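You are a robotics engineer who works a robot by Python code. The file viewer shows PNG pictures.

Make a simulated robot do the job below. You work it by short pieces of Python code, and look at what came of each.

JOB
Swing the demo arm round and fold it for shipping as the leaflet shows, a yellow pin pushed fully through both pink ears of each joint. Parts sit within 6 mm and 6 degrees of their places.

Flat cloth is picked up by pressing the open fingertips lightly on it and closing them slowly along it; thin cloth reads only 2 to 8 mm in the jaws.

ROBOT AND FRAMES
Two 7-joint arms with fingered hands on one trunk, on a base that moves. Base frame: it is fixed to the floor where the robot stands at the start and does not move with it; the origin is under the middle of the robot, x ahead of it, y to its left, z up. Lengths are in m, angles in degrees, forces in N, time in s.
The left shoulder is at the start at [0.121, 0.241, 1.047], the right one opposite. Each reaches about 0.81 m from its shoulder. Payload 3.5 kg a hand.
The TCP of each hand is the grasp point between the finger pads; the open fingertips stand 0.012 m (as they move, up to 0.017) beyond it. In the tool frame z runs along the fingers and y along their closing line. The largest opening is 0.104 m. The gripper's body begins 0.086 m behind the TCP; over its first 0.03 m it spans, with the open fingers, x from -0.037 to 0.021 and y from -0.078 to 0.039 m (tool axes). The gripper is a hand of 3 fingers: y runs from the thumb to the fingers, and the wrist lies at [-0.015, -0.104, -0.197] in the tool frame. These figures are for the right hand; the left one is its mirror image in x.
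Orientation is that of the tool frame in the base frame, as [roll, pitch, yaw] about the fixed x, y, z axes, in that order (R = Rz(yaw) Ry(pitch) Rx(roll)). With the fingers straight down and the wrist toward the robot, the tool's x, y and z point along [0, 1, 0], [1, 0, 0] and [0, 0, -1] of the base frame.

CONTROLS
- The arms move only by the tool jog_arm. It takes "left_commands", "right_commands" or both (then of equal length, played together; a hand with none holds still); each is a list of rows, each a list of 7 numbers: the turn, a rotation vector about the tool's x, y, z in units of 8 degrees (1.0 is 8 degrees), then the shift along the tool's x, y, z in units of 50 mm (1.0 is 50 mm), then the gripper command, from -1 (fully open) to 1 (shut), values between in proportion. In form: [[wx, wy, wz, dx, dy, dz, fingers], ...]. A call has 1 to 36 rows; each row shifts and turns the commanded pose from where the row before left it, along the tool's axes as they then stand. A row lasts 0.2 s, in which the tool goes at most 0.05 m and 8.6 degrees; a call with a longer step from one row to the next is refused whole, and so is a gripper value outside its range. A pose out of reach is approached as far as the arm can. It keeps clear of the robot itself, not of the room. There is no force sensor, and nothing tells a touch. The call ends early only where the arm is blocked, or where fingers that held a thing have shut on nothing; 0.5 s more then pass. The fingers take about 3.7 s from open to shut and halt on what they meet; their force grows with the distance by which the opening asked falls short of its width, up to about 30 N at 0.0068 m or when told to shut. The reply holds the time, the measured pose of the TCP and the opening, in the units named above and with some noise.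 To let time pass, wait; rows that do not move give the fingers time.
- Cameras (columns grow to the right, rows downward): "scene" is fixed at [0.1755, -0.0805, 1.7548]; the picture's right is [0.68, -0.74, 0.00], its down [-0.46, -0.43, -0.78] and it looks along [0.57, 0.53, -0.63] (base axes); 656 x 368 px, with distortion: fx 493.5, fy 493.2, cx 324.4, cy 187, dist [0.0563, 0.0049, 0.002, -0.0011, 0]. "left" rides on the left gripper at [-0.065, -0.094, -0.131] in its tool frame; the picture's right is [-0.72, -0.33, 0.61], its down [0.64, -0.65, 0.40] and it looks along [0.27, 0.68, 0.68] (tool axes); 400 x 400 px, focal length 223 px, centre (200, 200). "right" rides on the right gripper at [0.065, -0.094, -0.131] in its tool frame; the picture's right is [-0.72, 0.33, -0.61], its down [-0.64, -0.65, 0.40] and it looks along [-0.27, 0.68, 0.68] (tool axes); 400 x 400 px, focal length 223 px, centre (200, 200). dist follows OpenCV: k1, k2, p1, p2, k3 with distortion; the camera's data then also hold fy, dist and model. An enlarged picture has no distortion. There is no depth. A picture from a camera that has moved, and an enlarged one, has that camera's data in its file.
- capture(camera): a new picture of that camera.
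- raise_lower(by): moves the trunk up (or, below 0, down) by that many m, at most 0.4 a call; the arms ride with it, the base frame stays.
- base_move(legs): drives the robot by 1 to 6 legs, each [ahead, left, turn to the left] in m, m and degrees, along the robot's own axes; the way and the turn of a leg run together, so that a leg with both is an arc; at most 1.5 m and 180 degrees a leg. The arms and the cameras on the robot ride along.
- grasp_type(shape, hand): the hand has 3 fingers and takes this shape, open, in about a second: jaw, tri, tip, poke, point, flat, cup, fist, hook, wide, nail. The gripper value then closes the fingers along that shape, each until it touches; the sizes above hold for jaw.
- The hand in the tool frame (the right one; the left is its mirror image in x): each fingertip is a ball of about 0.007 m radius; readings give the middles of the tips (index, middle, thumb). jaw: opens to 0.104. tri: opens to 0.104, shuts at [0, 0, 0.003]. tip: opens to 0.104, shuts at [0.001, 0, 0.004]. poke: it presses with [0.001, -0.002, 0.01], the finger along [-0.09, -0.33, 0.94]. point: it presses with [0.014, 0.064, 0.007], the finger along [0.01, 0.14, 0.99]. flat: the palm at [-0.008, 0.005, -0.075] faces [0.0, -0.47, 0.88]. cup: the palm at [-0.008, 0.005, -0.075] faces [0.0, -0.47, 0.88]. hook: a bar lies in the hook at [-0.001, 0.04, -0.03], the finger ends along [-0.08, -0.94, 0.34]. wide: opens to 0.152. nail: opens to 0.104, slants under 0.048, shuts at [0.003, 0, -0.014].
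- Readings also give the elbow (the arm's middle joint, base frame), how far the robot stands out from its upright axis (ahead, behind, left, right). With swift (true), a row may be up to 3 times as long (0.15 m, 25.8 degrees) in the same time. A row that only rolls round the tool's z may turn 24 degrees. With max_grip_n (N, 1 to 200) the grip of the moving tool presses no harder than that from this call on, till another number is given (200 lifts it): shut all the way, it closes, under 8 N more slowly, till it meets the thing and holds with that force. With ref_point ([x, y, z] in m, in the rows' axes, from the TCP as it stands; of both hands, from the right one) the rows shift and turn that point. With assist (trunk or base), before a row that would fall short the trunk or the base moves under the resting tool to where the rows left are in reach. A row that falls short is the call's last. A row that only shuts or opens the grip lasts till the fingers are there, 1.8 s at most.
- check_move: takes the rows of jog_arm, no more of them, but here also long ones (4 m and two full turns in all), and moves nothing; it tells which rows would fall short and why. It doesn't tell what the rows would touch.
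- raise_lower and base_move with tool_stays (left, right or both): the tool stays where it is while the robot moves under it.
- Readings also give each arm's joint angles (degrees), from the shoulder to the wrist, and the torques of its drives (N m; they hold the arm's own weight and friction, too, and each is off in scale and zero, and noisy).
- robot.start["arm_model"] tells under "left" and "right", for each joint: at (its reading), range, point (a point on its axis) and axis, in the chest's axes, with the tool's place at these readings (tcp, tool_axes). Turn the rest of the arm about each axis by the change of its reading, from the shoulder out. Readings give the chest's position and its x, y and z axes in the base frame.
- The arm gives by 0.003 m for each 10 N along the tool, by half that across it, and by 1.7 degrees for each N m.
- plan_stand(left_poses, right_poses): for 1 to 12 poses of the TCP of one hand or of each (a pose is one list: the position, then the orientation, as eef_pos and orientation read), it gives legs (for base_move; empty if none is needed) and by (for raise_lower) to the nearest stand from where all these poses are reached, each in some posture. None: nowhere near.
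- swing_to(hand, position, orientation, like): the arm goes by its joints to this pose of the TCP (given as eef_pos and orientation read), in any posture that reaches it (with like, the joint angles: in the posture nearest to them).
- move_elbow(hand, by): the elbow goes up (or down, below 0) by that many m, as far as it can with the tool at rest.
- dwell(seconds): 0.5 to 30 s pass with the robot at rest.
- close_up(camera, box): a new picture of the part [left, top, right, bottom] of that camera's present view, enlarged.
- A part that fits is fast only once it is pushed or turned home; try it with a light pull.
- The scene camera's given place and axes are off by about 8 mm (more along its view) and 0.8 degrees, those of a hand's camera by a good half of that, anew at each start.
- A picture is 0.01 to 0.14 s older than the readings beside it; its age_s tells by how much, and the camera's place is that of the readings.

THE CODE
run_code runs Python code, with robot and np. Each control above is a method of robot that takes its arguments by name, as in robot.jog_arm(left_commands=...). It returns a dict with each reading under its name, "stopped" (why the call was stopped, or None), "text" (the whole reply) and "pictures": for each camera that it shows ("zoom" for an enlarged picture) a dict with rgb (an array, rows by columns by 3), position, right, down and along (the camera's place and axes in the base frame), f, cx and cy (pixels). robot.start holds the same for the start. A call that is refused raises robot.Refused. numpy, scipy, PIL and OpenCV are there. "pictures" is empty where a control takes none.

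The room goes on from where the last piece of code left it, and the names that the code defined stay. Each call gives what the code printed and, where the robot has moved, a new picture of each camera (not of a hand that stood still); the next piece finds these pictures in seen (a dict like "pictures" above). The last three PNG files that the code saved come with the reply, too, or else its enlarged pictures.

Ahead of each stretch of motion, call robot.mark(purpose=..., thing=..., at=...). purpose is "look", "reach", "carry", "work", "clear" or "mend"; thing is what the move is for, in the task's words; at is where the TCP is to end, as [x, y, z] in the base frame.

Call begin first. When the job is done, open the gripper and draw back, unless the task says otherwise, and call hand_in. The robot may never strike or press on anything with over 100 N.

Request:
begin()

```text
The code runs in /workdir/runs/start0.
time_s: 0.0
left_eef_pos: [0.2929, 0.4436, 1.1053]
left_orientation: [180.0, 0.0, 90.0]
left_gripper_width: 0.1037
left_shape: jaw
left_fingertips: [[-0.0059, 0.0575, 0.0033], [0.011, 0.0596, 0.0038], [0.0008, -0.0592, 0.002]]
left_joint angles: [-59.3, 79.4, 144.3, 119.3, 110.8, -115.2, 25.4]
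left_joint torques: [0.69, 2.46, 2.8, -1.65, -0.23, 0.53, 0.03]
left_elbow: [0.0773, 0.5392, 1.0596]
right_eef_pos: [0.4641, 0.0208, 1.196]
right_orientation: [179.9, 0.0, 90.0]
right_gripper_width: 0.1036
right_shape: jaw
right_fingertips: [[0.0057, 0.0581, 0.0027], [-0.011, 0.0591, 0.0039], [-0.0001, -0.0596, 0.0019]]
right_joint angles: [144.1, 2.7, -64.4, 77.7, 85.0, -115.2, 74.1]
right_joint torques: [9.66, 2.18, 4.82, -1.37, -0.53, 0.21, 0.01]
right_elbow: [0.3523, -0.2284, 1.2428]
trunk travel left (down, up): [-0.146, 0.608]
robot x, y, heading: [0.0006, 0.0012, -0.2]
stands out: [0.541, 0.24, 0.606, 0.305]
chest position: [0.1017, -0.0009, 1.0527]
chest axes: [[0.9594, 0.0, -0.2821], [0.0, 1.0, 0.0], [0.2821, 0.0, 0.9594]]
at 0 s; pictures: scene, right, left
```

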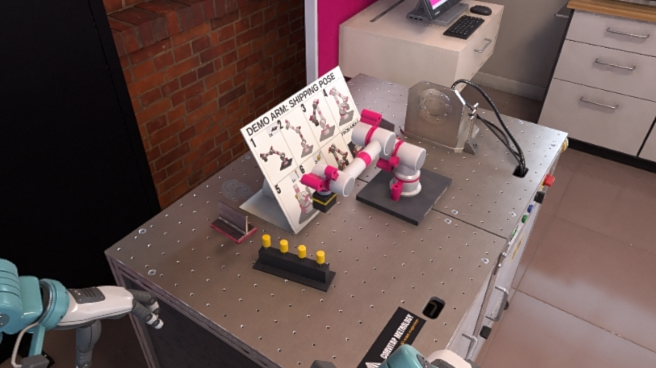

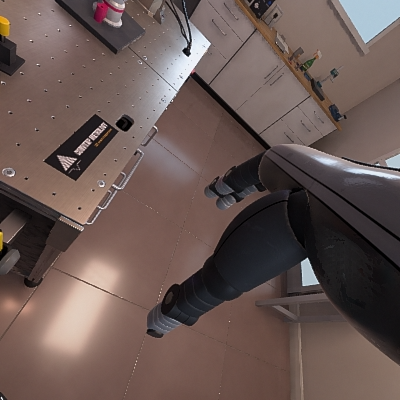

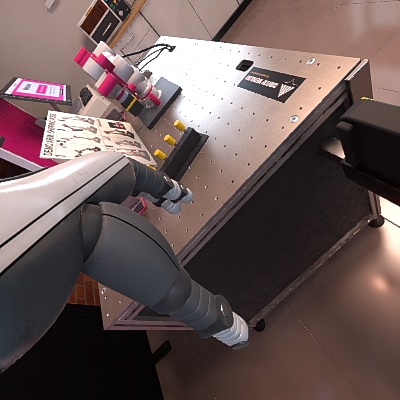

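```python
from PIL import Image
import json
def save(p,name,scale=1):
    im=Image.fromarray(p['rgb'])
    if scale!=1: im=im.resize((int(im.width*scale),int(im.height*scale)),Image.LANCZOS)
    im.save(name)
print(robot.start.keys())
print(robot.start['arm_model'])
for k,p in robot.start['pictures'].items():
    print(k,{a:b for a,b in p.items() if a!='rgb'})
r=robot.close_up(camera='scene',box=[235,60,375,200])
z1=r['pictures']['zoom']; print(z1['rgb'].shape,{a:b for a,b in z1.items() if a!='rgb'}); print(r['text'])
r=robot.close_up(camera='scene',box=[295,95,455,230])
z2=r['pictures']['zoom']
r=robot.close_up(camera='scene',box=[240,140,360,240])
z3=r['pictures']['zoom']
save(z1,'z1.png');save(z2,'z2.png');save(z3,'z3.png')
```

```text
dict_keys(['stopped', 'text', 'time_s', 'left_eef_pos', 'left_orientation', 'left_gripper_width', 'left_shape', 'left_fingertips', 'left_joint angles', 'left_joint torques', 'left_elbow', 'right_eef_pos', 'right_orientation', 'right_gripper_width', 'right_shape', 'right_fingertips', 'right_joint angles', 'right_joint torques', 'right_elbow', 'trunk travel left (down, up)', 'robot x, y, heading', 'stands out', 'chest position', 'chest axes', 'pictures', 'arm_model'])
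{'left': {'at': [-59.35, 79.37, 144.33, 119.33, 110.76, -115.17, 25.36], 'range': [[-66.0, 170.0], [-23.0, 147.0], [-147.0, 147.0], [2.0, 144.0], [-164.0, 164.0], [-115.0, 115.0], [-172.0, 172.0]], 'point': [[0.02, 0.1735, 0.0], [0.02, 0.2405, 0.0], [0.0056, 0.3294, -0.0085], [-0.0256, 0.54, 0.0001], [-0.0154, 0.5316, 0.0928], [0.0123, 0.4582, 0.2651], [0.0564, 0.4582, 0.2323]], 'axis': [[0.0, -1.0, 0.0], [0.5098, 0.0, -0.8603], [0.1587, -0.9828, 0.0941], [0.9842, 0.1499, -0.0945], [-0.1464, 0.3877, -0.9101], [-0.2555, -0.9036, -0.3438], [-0.8027, 0.0, 0.5964]], 'slides': [False, False, False, False, False, False, False], 'tcp': [0.1681, 0.4431, 0.1053], 'tool_axes': [[0.0, 1.0, 0.0], [0.9594, 0.0, 0.2821], [0.2821, 0.0, -0.9594]]}, 'right': {'at': [144.1, 2.68, -64.43, 77.72, 84.95, -115.17, 74.08], 'range': [[-66.0, 170.0], [-23.0, 147.0], [-147.0, 147.0], [2.0, 144.0], [-164.0, 164.0], [-115.0, 115.0], [-172.0, 172.0]], 'point': [[0.02, -0.1735, 0.0], [0.02, -0.2405, 0.0], [0.073, -0.2448, 0.0732], [0.1873, -0.2287, 0.2523], [0.1885, -0.158, 0.3136], [0.152, 0.0068, 0.3993], [0.1962, 0.0068, 0.3665]], 'axis': [[0.0, -1.0, 0.0], [0.8101, 0.0, -0.5863], [0.5857, -0.0468, 0.8092], [-0.7426, -0.4312, 0.5125], [-0.1929, 0.8705, 0.4528], [0.5735, -0.2744, 0.7719], [0.8026, -0.0004, -0.5965]], 'slides': [False, False, False, False, False, False, False], 'tcp': [0.3079, 0.0218, 0.2395], 'tool_axes': [[0.0004, 1.0, -0.0002], [0.9594, -0.0003, 0.282], [0.282, -0.0003, -0.9594]]}}
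scene {'position': array([ 0.1755, -0.0805,  1.7548]), 'right': array([ 0.6778, -0.7352,  0.    ]), 'down': array([-0.4615, -0.4255, -0.7784]), 'along': array([ 0.5723,  0.5276, -0.6277]), 'f': 493.5, 'cx': 324.4, 'cy': 187.0, 'fy': 493.2, 'dist': array([ 0.0563,  0.0049,  0.002 , -0.0011,  0.    ]), 'model': 'radial', 'age_s': 0.109}
right {'position': array([0.3706, 0.0872, 1.327 ]), 'right': array([ 0.3252, -0.7189,  0.6144]), 'down': array([-0.6516, -0.6412, -0.4054]), 'along': array([ 0.6853, -0.2685, -0.677 ]), 'f': 222.6, 'cx': 200.0, 'cy': 200.0, 'age_s': 0.125}
left {'position': array([0.1988, 0.3794, 1.237 ]), 'right': array([-0.326 , -0.7192, -0.6136]), 'down': array([-0.6527,  0.6408, -0.4042]), 'along': array([ 0.6839,  0.2687, -0.6783]), 'f': 222.6, 'cx': 200.0, 'cy': 200.0, 'age_s': 0.103}
(373, 656, 3) {'position': array([ 0.1755, -0.0805,  1.7548]), 'right': array([ 0.6778, -0.7352,  0.    ]), 'down': array([-0.4615, -0.4255, -0.7784]), 'along': array([ 0.5723,  0.5276, -0.6277]), 'f': 1317.0, 'cx': 379.4, 'cy': 338.4, 'age_s': 0.109}
2.67 times; it has an f, cx and cy of its own
at 0 s; pictures: z1.png, z2.png, z3.png
```

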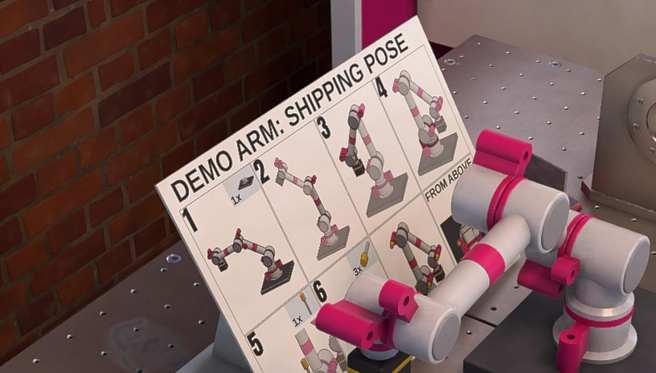

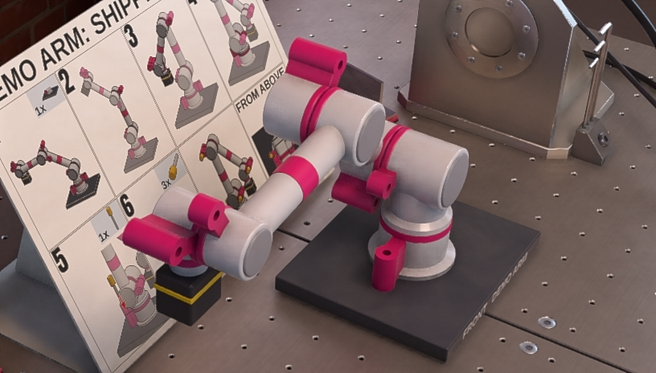

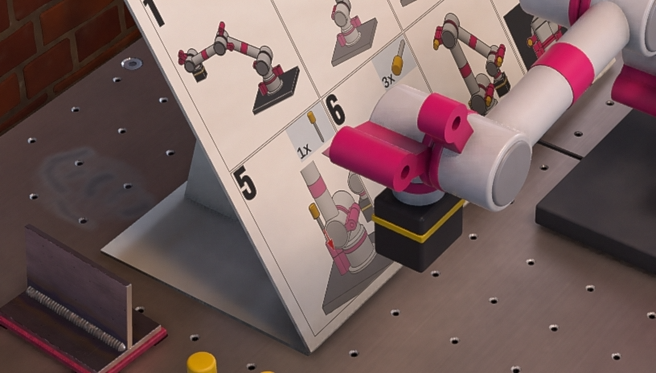

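```python
import cv2
def zoom(cam,cx,cy,k=6):
    if cam=='scene': W,H=656,368
    else: W,H=400,400
    w,h=W/k,H/k
    l=min(max(cx-w/2,0),W-w); t=min(max(cy-h/2,0),H-h)
    return robot.close_up(camera=cam,box=[l,t,l+w,t+h])['pictures']['zoom']
def mosaic(cam,box,k=6):
    if cam=='scene': W,H,f,cx,cy=656,368,493.5,324.4,187
    else: W,H,f,cx,cy=400,400,222.6,200,200
    w,h=W/k,H/k
    l,t,r,b=box
    F=f*k
    OW,OH=int((r-l)*k),int((b-t)*k)
    CX,CY=(cx-l)*k,(cy-t)*k
    out=np.zeros((OH,OW,3),np.float32); wt=np.zeros((OH,OW),np.float32)
    nx=max(1,int(np.ceil((r-l-w*0.9)/(w*0.85)))+1); ny=max(1,int(np.ceil((b-t-h*0.9)/(h*0.85)))+1)
    xs=np.linspace(l+w*0.45,r-w*0.45,nx) if nx>1 else [(l+r)/2]
    ys=np.linspace(t+h*0.45,b-h*0.45,ny) if ny>1 else [(t+b)/2]
    for x in xs:
        for y in ys:
            z=zoom(cam,x,y,k)
            s=F/z['f']
            M=np.array([[s,0,CX-s*z['cx']],[0,s,CY-s*z['cy']]])
            hh,ww=z['rgb'].shape[:2]
            m=np.minimum.outer(np.minimum(np.arange(hh),np.arange(hh)[::-1]),np.minimum(np.arange(ww),np.arange(ww)[::-1])).astype(np.float32).clip(0,20)
            im=cv2.warpAffine(z['rgb'].astype(np.float32),M,(OW,OH),flags=cv2.INTER_CUBIC,borderMode=cv2.BORDER_REPLICATE)
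            mm=cv2.warpAffine(m,M,(OW,OH))
            out+=im*mm[...,None]; wt+=mm
    out=(out/np.maximum(wt,1e-6)[...,None]).clip(0,255).astype(np.uint8)
    p={a:b for a,b in z.items() if a!='rgb'}
    p.update(rgb=out,f=F,cx=CX,cy=CY)
    return p
S0=mosaic('scene',[230,55,460,245])
save(S0,'S0.png')
print(S0['rgb'].shape)
```

```text
(1140, 1380, 3)
at 0 s; pictures: S0.png
```

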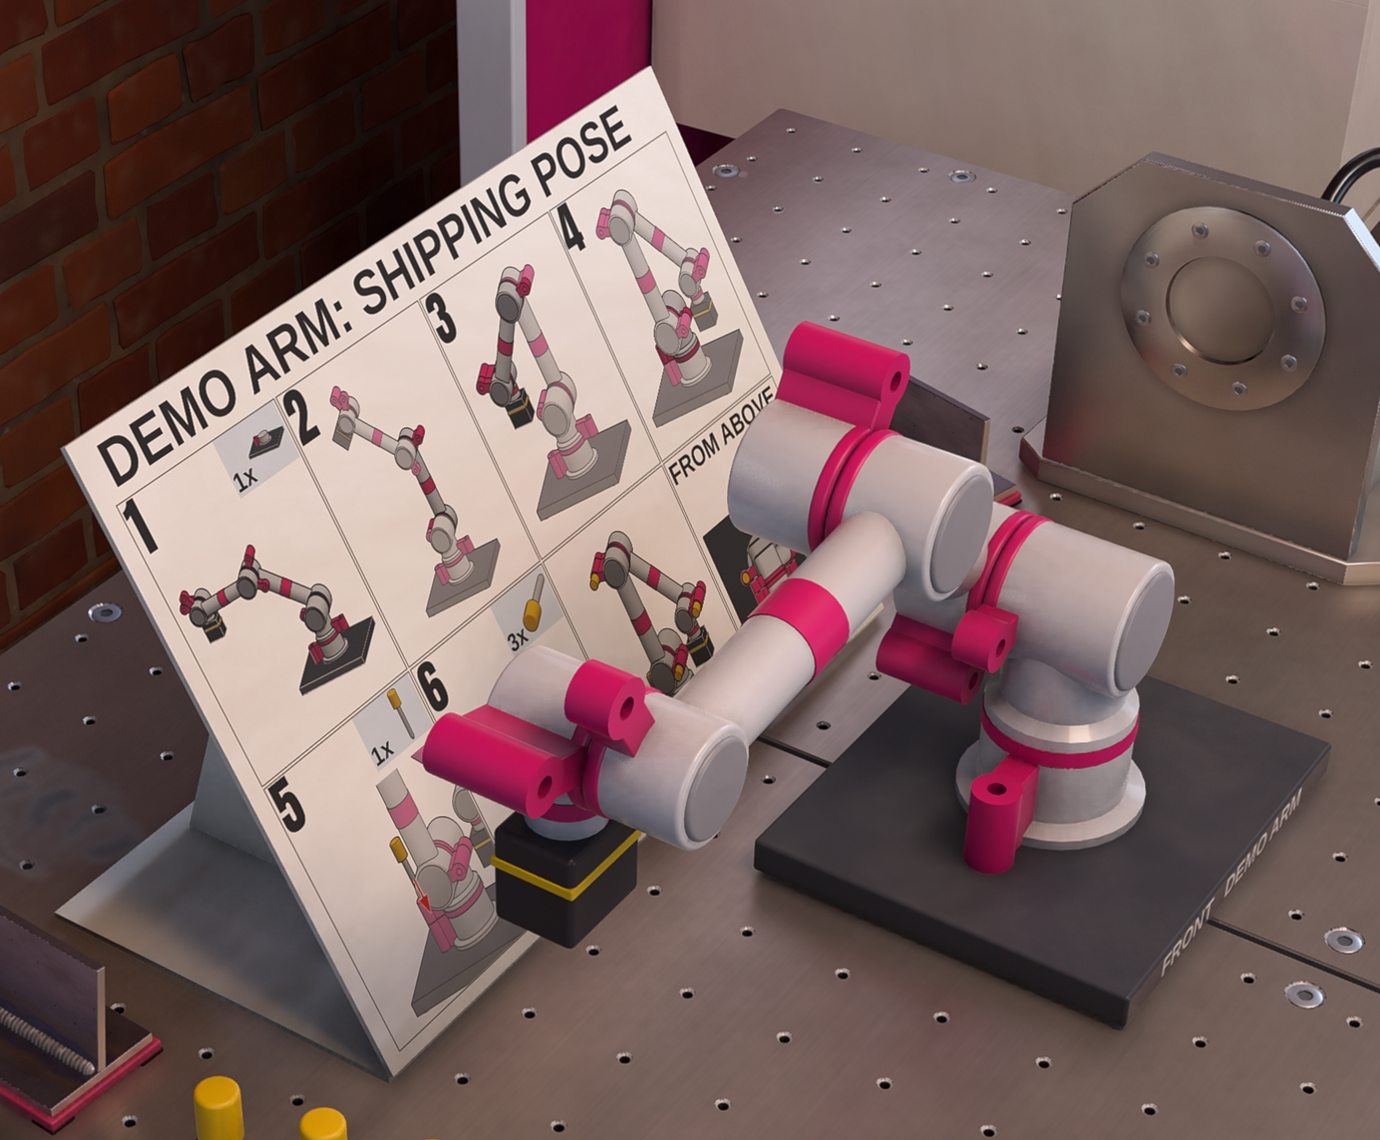

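```python
L0=mosaic('left',[25,25,225,205])
R0=mosaic('right',[0,0,170,90])
save(L0,'L0.png');save(R0,'R0.png')
src=np.float32([[62,449],[651,66],[884,608],[389,1076]])
dst=np.float32([[0,0],[1800,0],[1800,1270],[0,1270]])
Hh=cv2.getPerspectiveTransform(src,dst)
Image.fromarray(cv2.warpPerspective(S0['rgb'],Hh,(1800,1270),flags=cv2.INTER_CUBIC)).save('leaf.png')
```

```text
at 0 s; pictures: L0.png, R0.png, leaf.png
```

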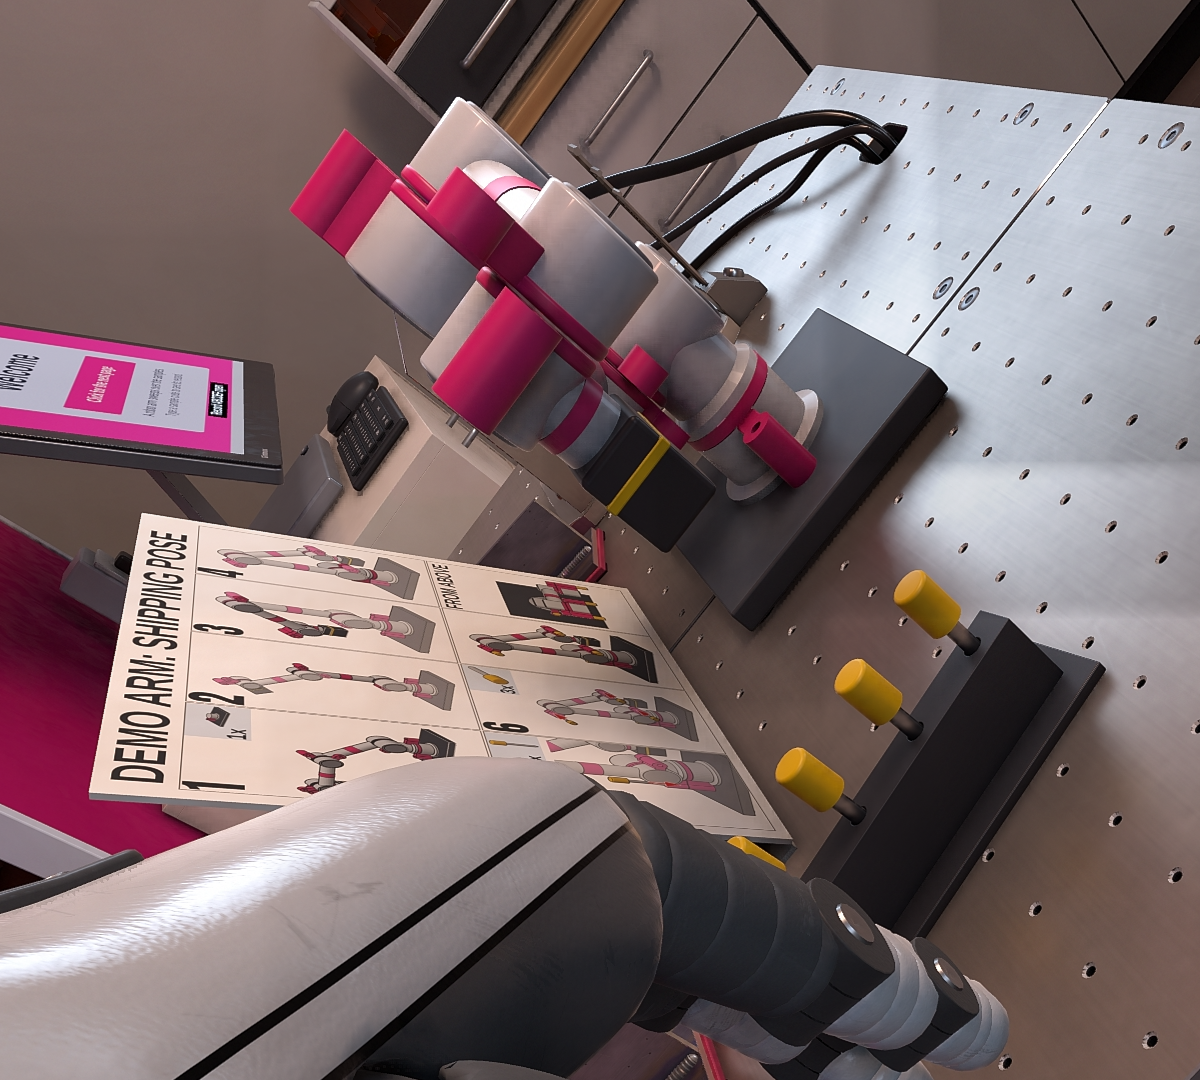

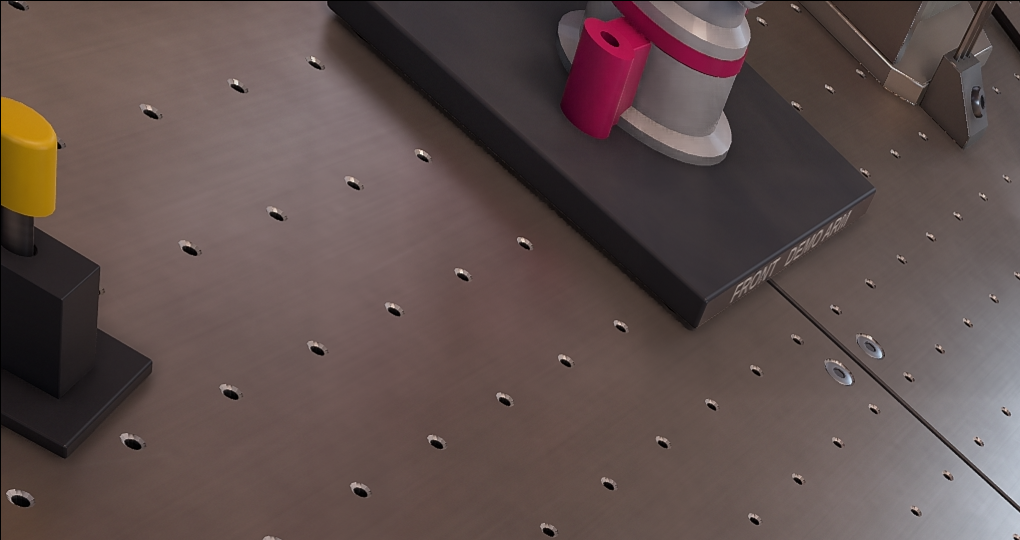

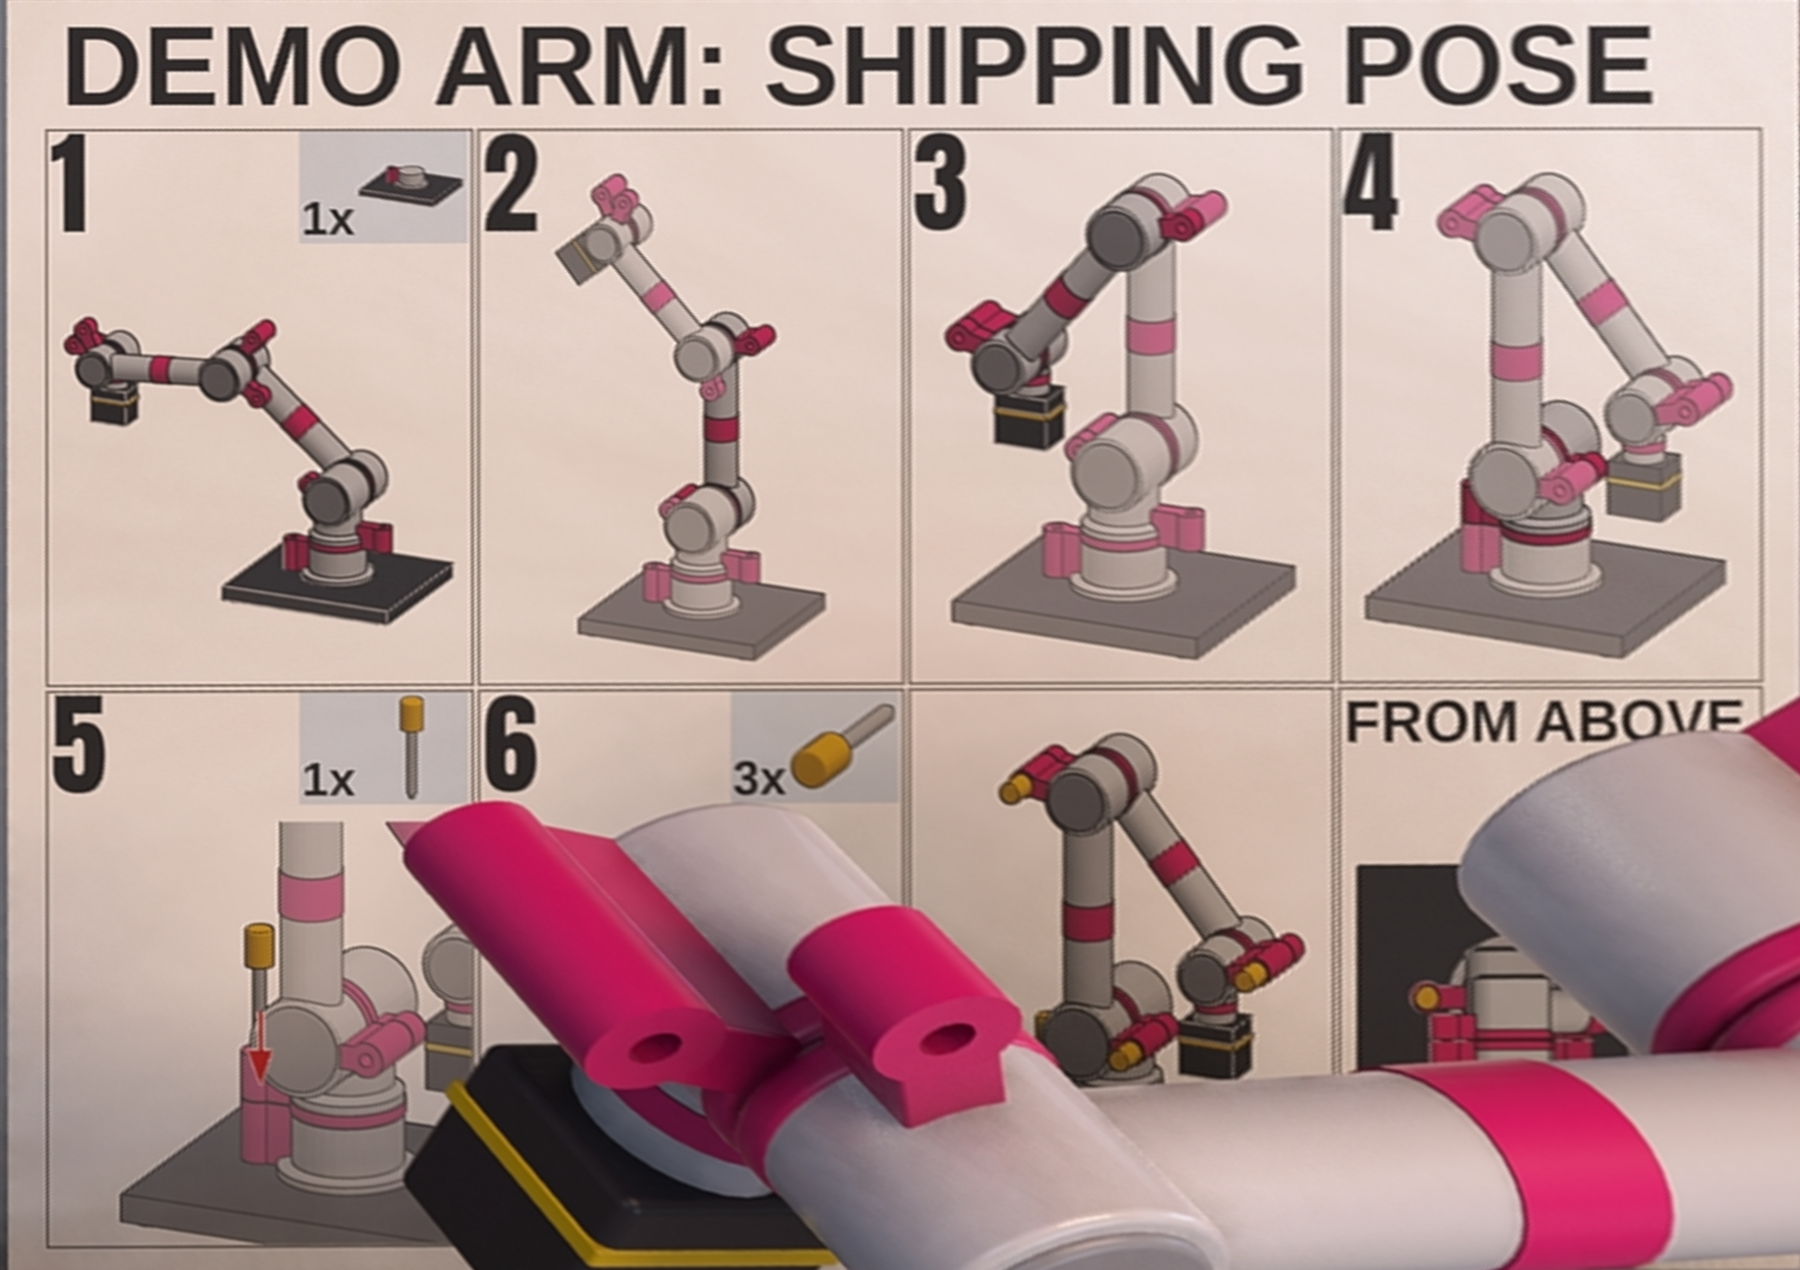

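```python
src=np.float32([[90,794],[141,513],[627,587],[795,845]])
Hh=cv2.getPerspectiveTransform(src,dst)
Image.fromarray(cv2.warpPerspective(L0['rgb'],Hh,(1800,1270),flags=cv2.INTER_CUBIC)).save('leafL.png')
SF=mosaic('scene',[90,60,590,368],k=4)
save(SF,'SF.png')
LF=mosaic('left',[0,0,400,400],k=4)
save(LF,'LF.png')
RF=mosaic('right',[0,0,230,300],k=5)
```

```text
at 0 s; pictures: leafL.png, SF.png, LF.png
```

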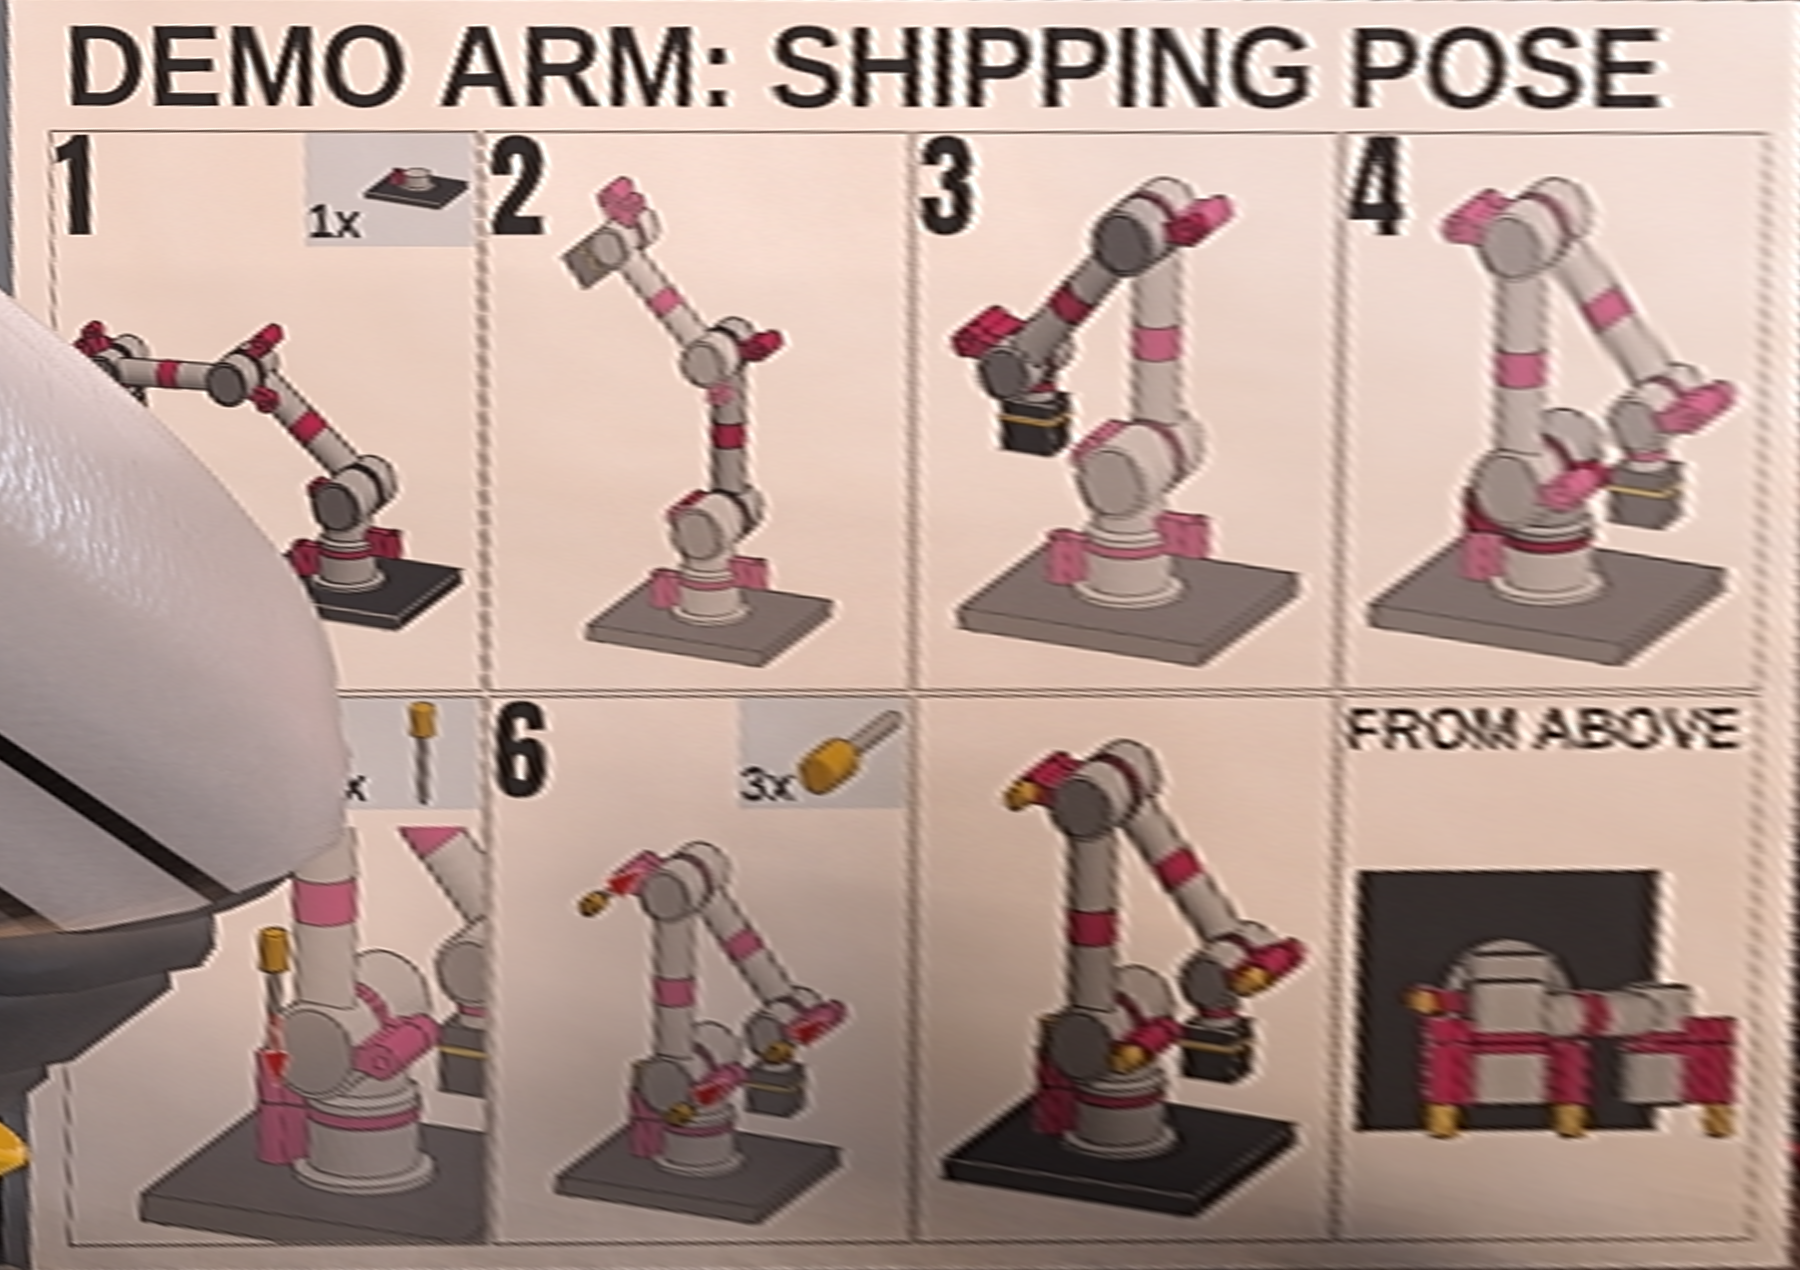

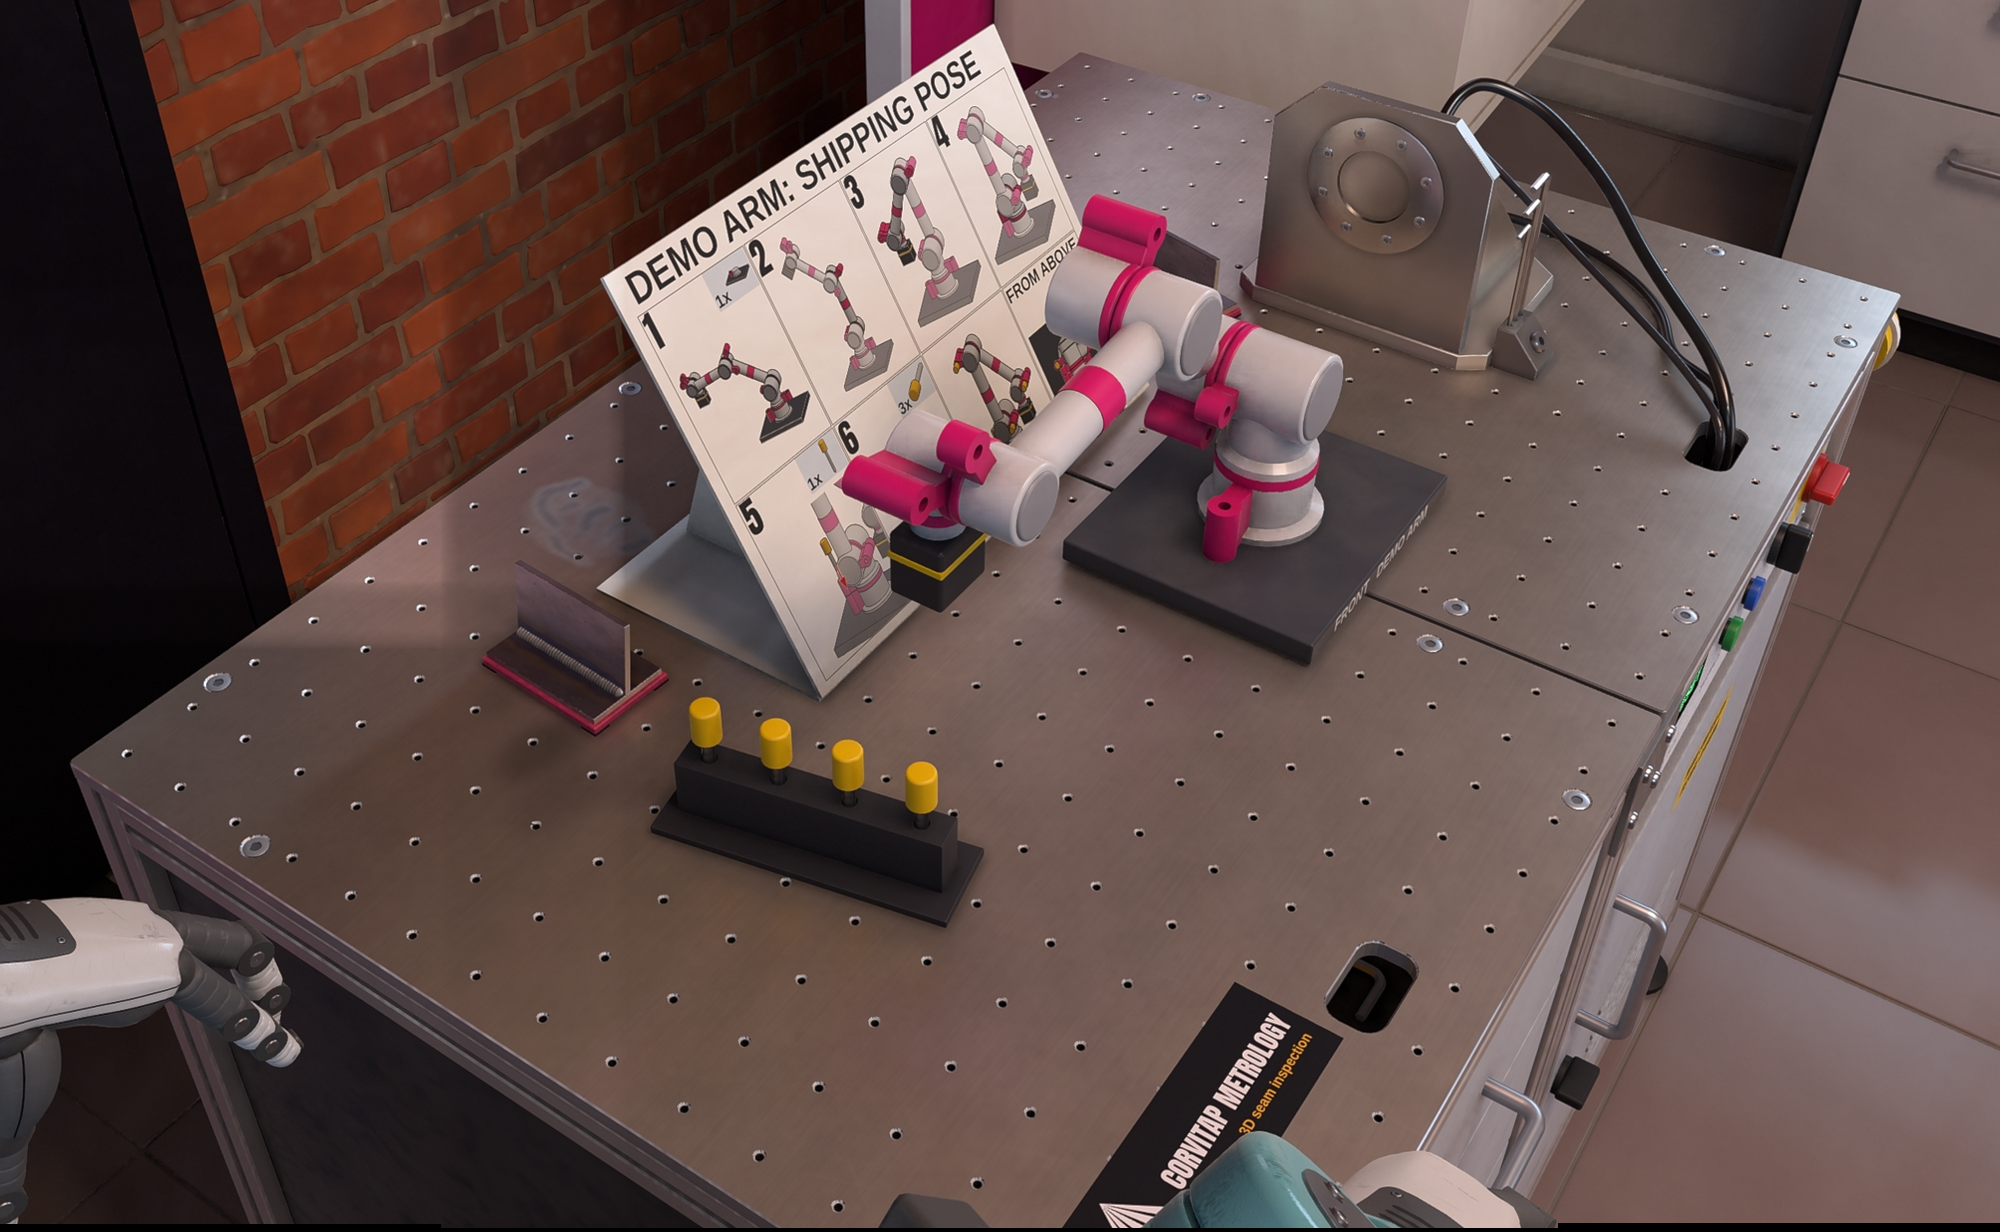

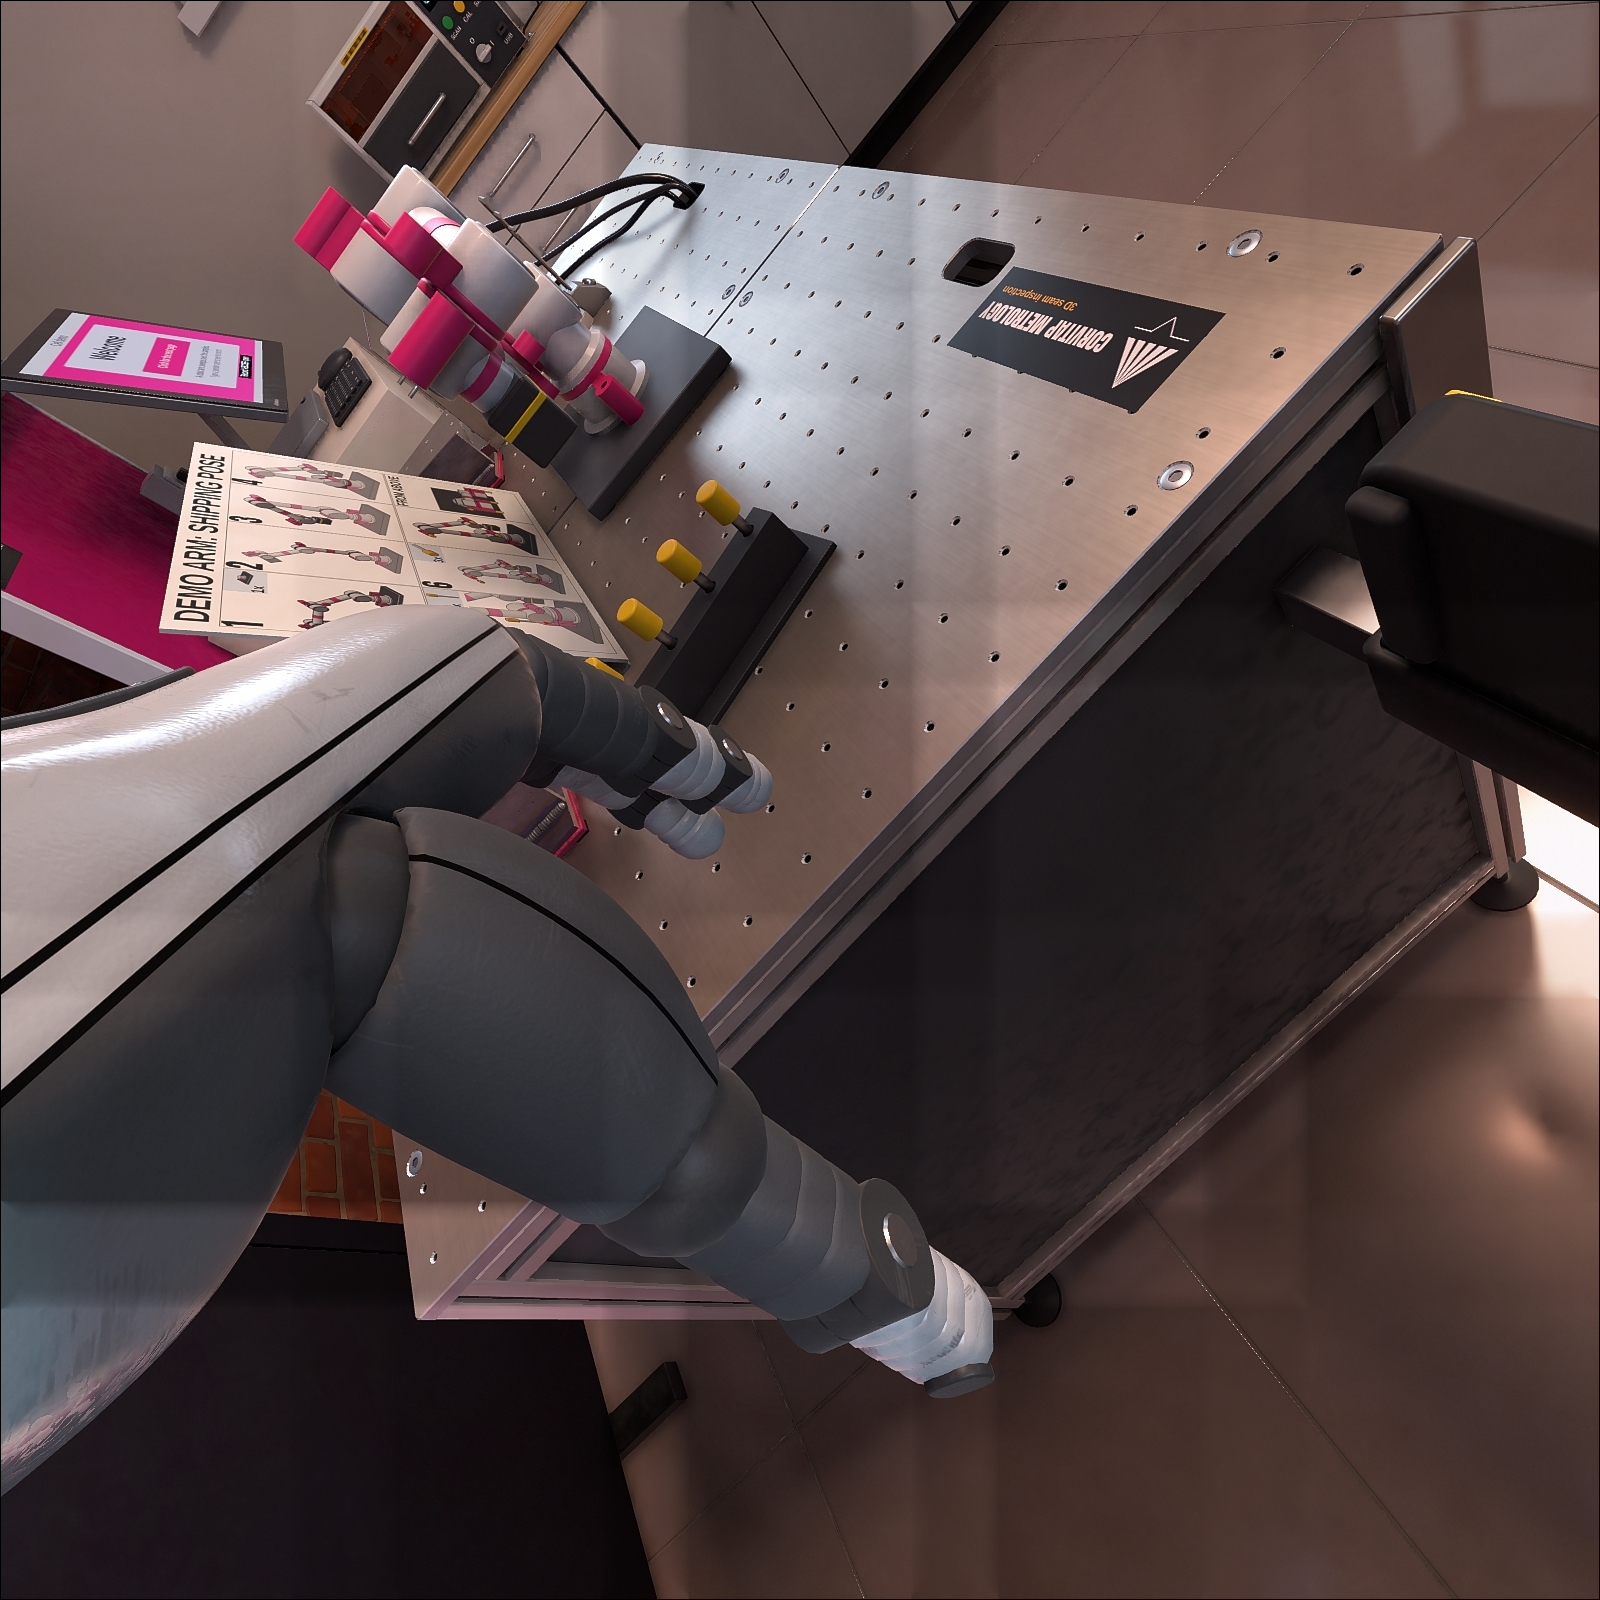

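```python
RF=mosaic('right',[0,0,400,400],k=4)
save(RF,'RF.png')
def ray(p,u,v):
    d=p['right']*(u-p['cx'])/p['f']+p['down']*(v-p['cy'])/p['f']+p['along']
    return np.array(p['position']),d/np.linalg.norm(d)
def proj(p,X):
    X=np.asarray(X,float); d=X-p['position']
    z=d@p['along']
    return np.stack([p['cx']+p['f']*(d@p['right'])/z,p['cy']+p['f']*(d@p['down'])/z],-1)
def tri(obs):
    A=np.zeros((3,3));b=np.zeros(3)
    for p,(u,v) in obs:
        o,d=ray(p,u,v);P=np.eye(3)-np.outer(d,d);A+=P;b+=P@o
    X=np.linalg.solve(A,b)
    res=[np.linalg.norm(np.cross(X-ray(p,*uv)[0],ray(p,*uv)[1])) for p,uv in obs]
    return X,np.array(res)
def onz(p,u,v,z):
    o,d=ray(p,u,v);return o+d*(z-o[2])/d[2]
np.set_printoptions(precision=4,suppress=True,linewidth=160)
print(tri([(SF,(1429,643)),(LF,(746,298))]))
print(tri([(SF,(1456,606)),(LF,(728,292))]))
print(tri([(SF,(1577,799)),(LF,(880,190))]))
print(tri([(SF,(1685,615)),(LF,(782,176))]))
print(tri([(SF,(217,683)),(LF,(414,1163))]))
print(tri([(SF,(72,764)),(LF,(417,1318))]))
print(tri([(SF,(1899,294)),(LF,(645,144))]))
```

```text
(array([1.0889, 0.3315, 0.8868]), array([0.0097, 0.0097]))
(array([1.1332, 0.3384, 0.8862]), array([0.0101, 0.0101]))
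(array([1.0341, 0.1939, 0.8836]), array([0.0095, 0.0095]))
(array([1.229 , 0.2225, 0.8861]), array([0.0105, 0.0105]))
(array([0.5206, 0.8543, 0.9042]), array([0.007, 0.007]))
(array([0.421 , 0.8432, 0.9146]), array([0.0061, 0.0061]))
(array([1.7037, 0.274 , 0.8918]), array([0.0119, 0.0119]))
at 0 s; pictures: RF.png
```

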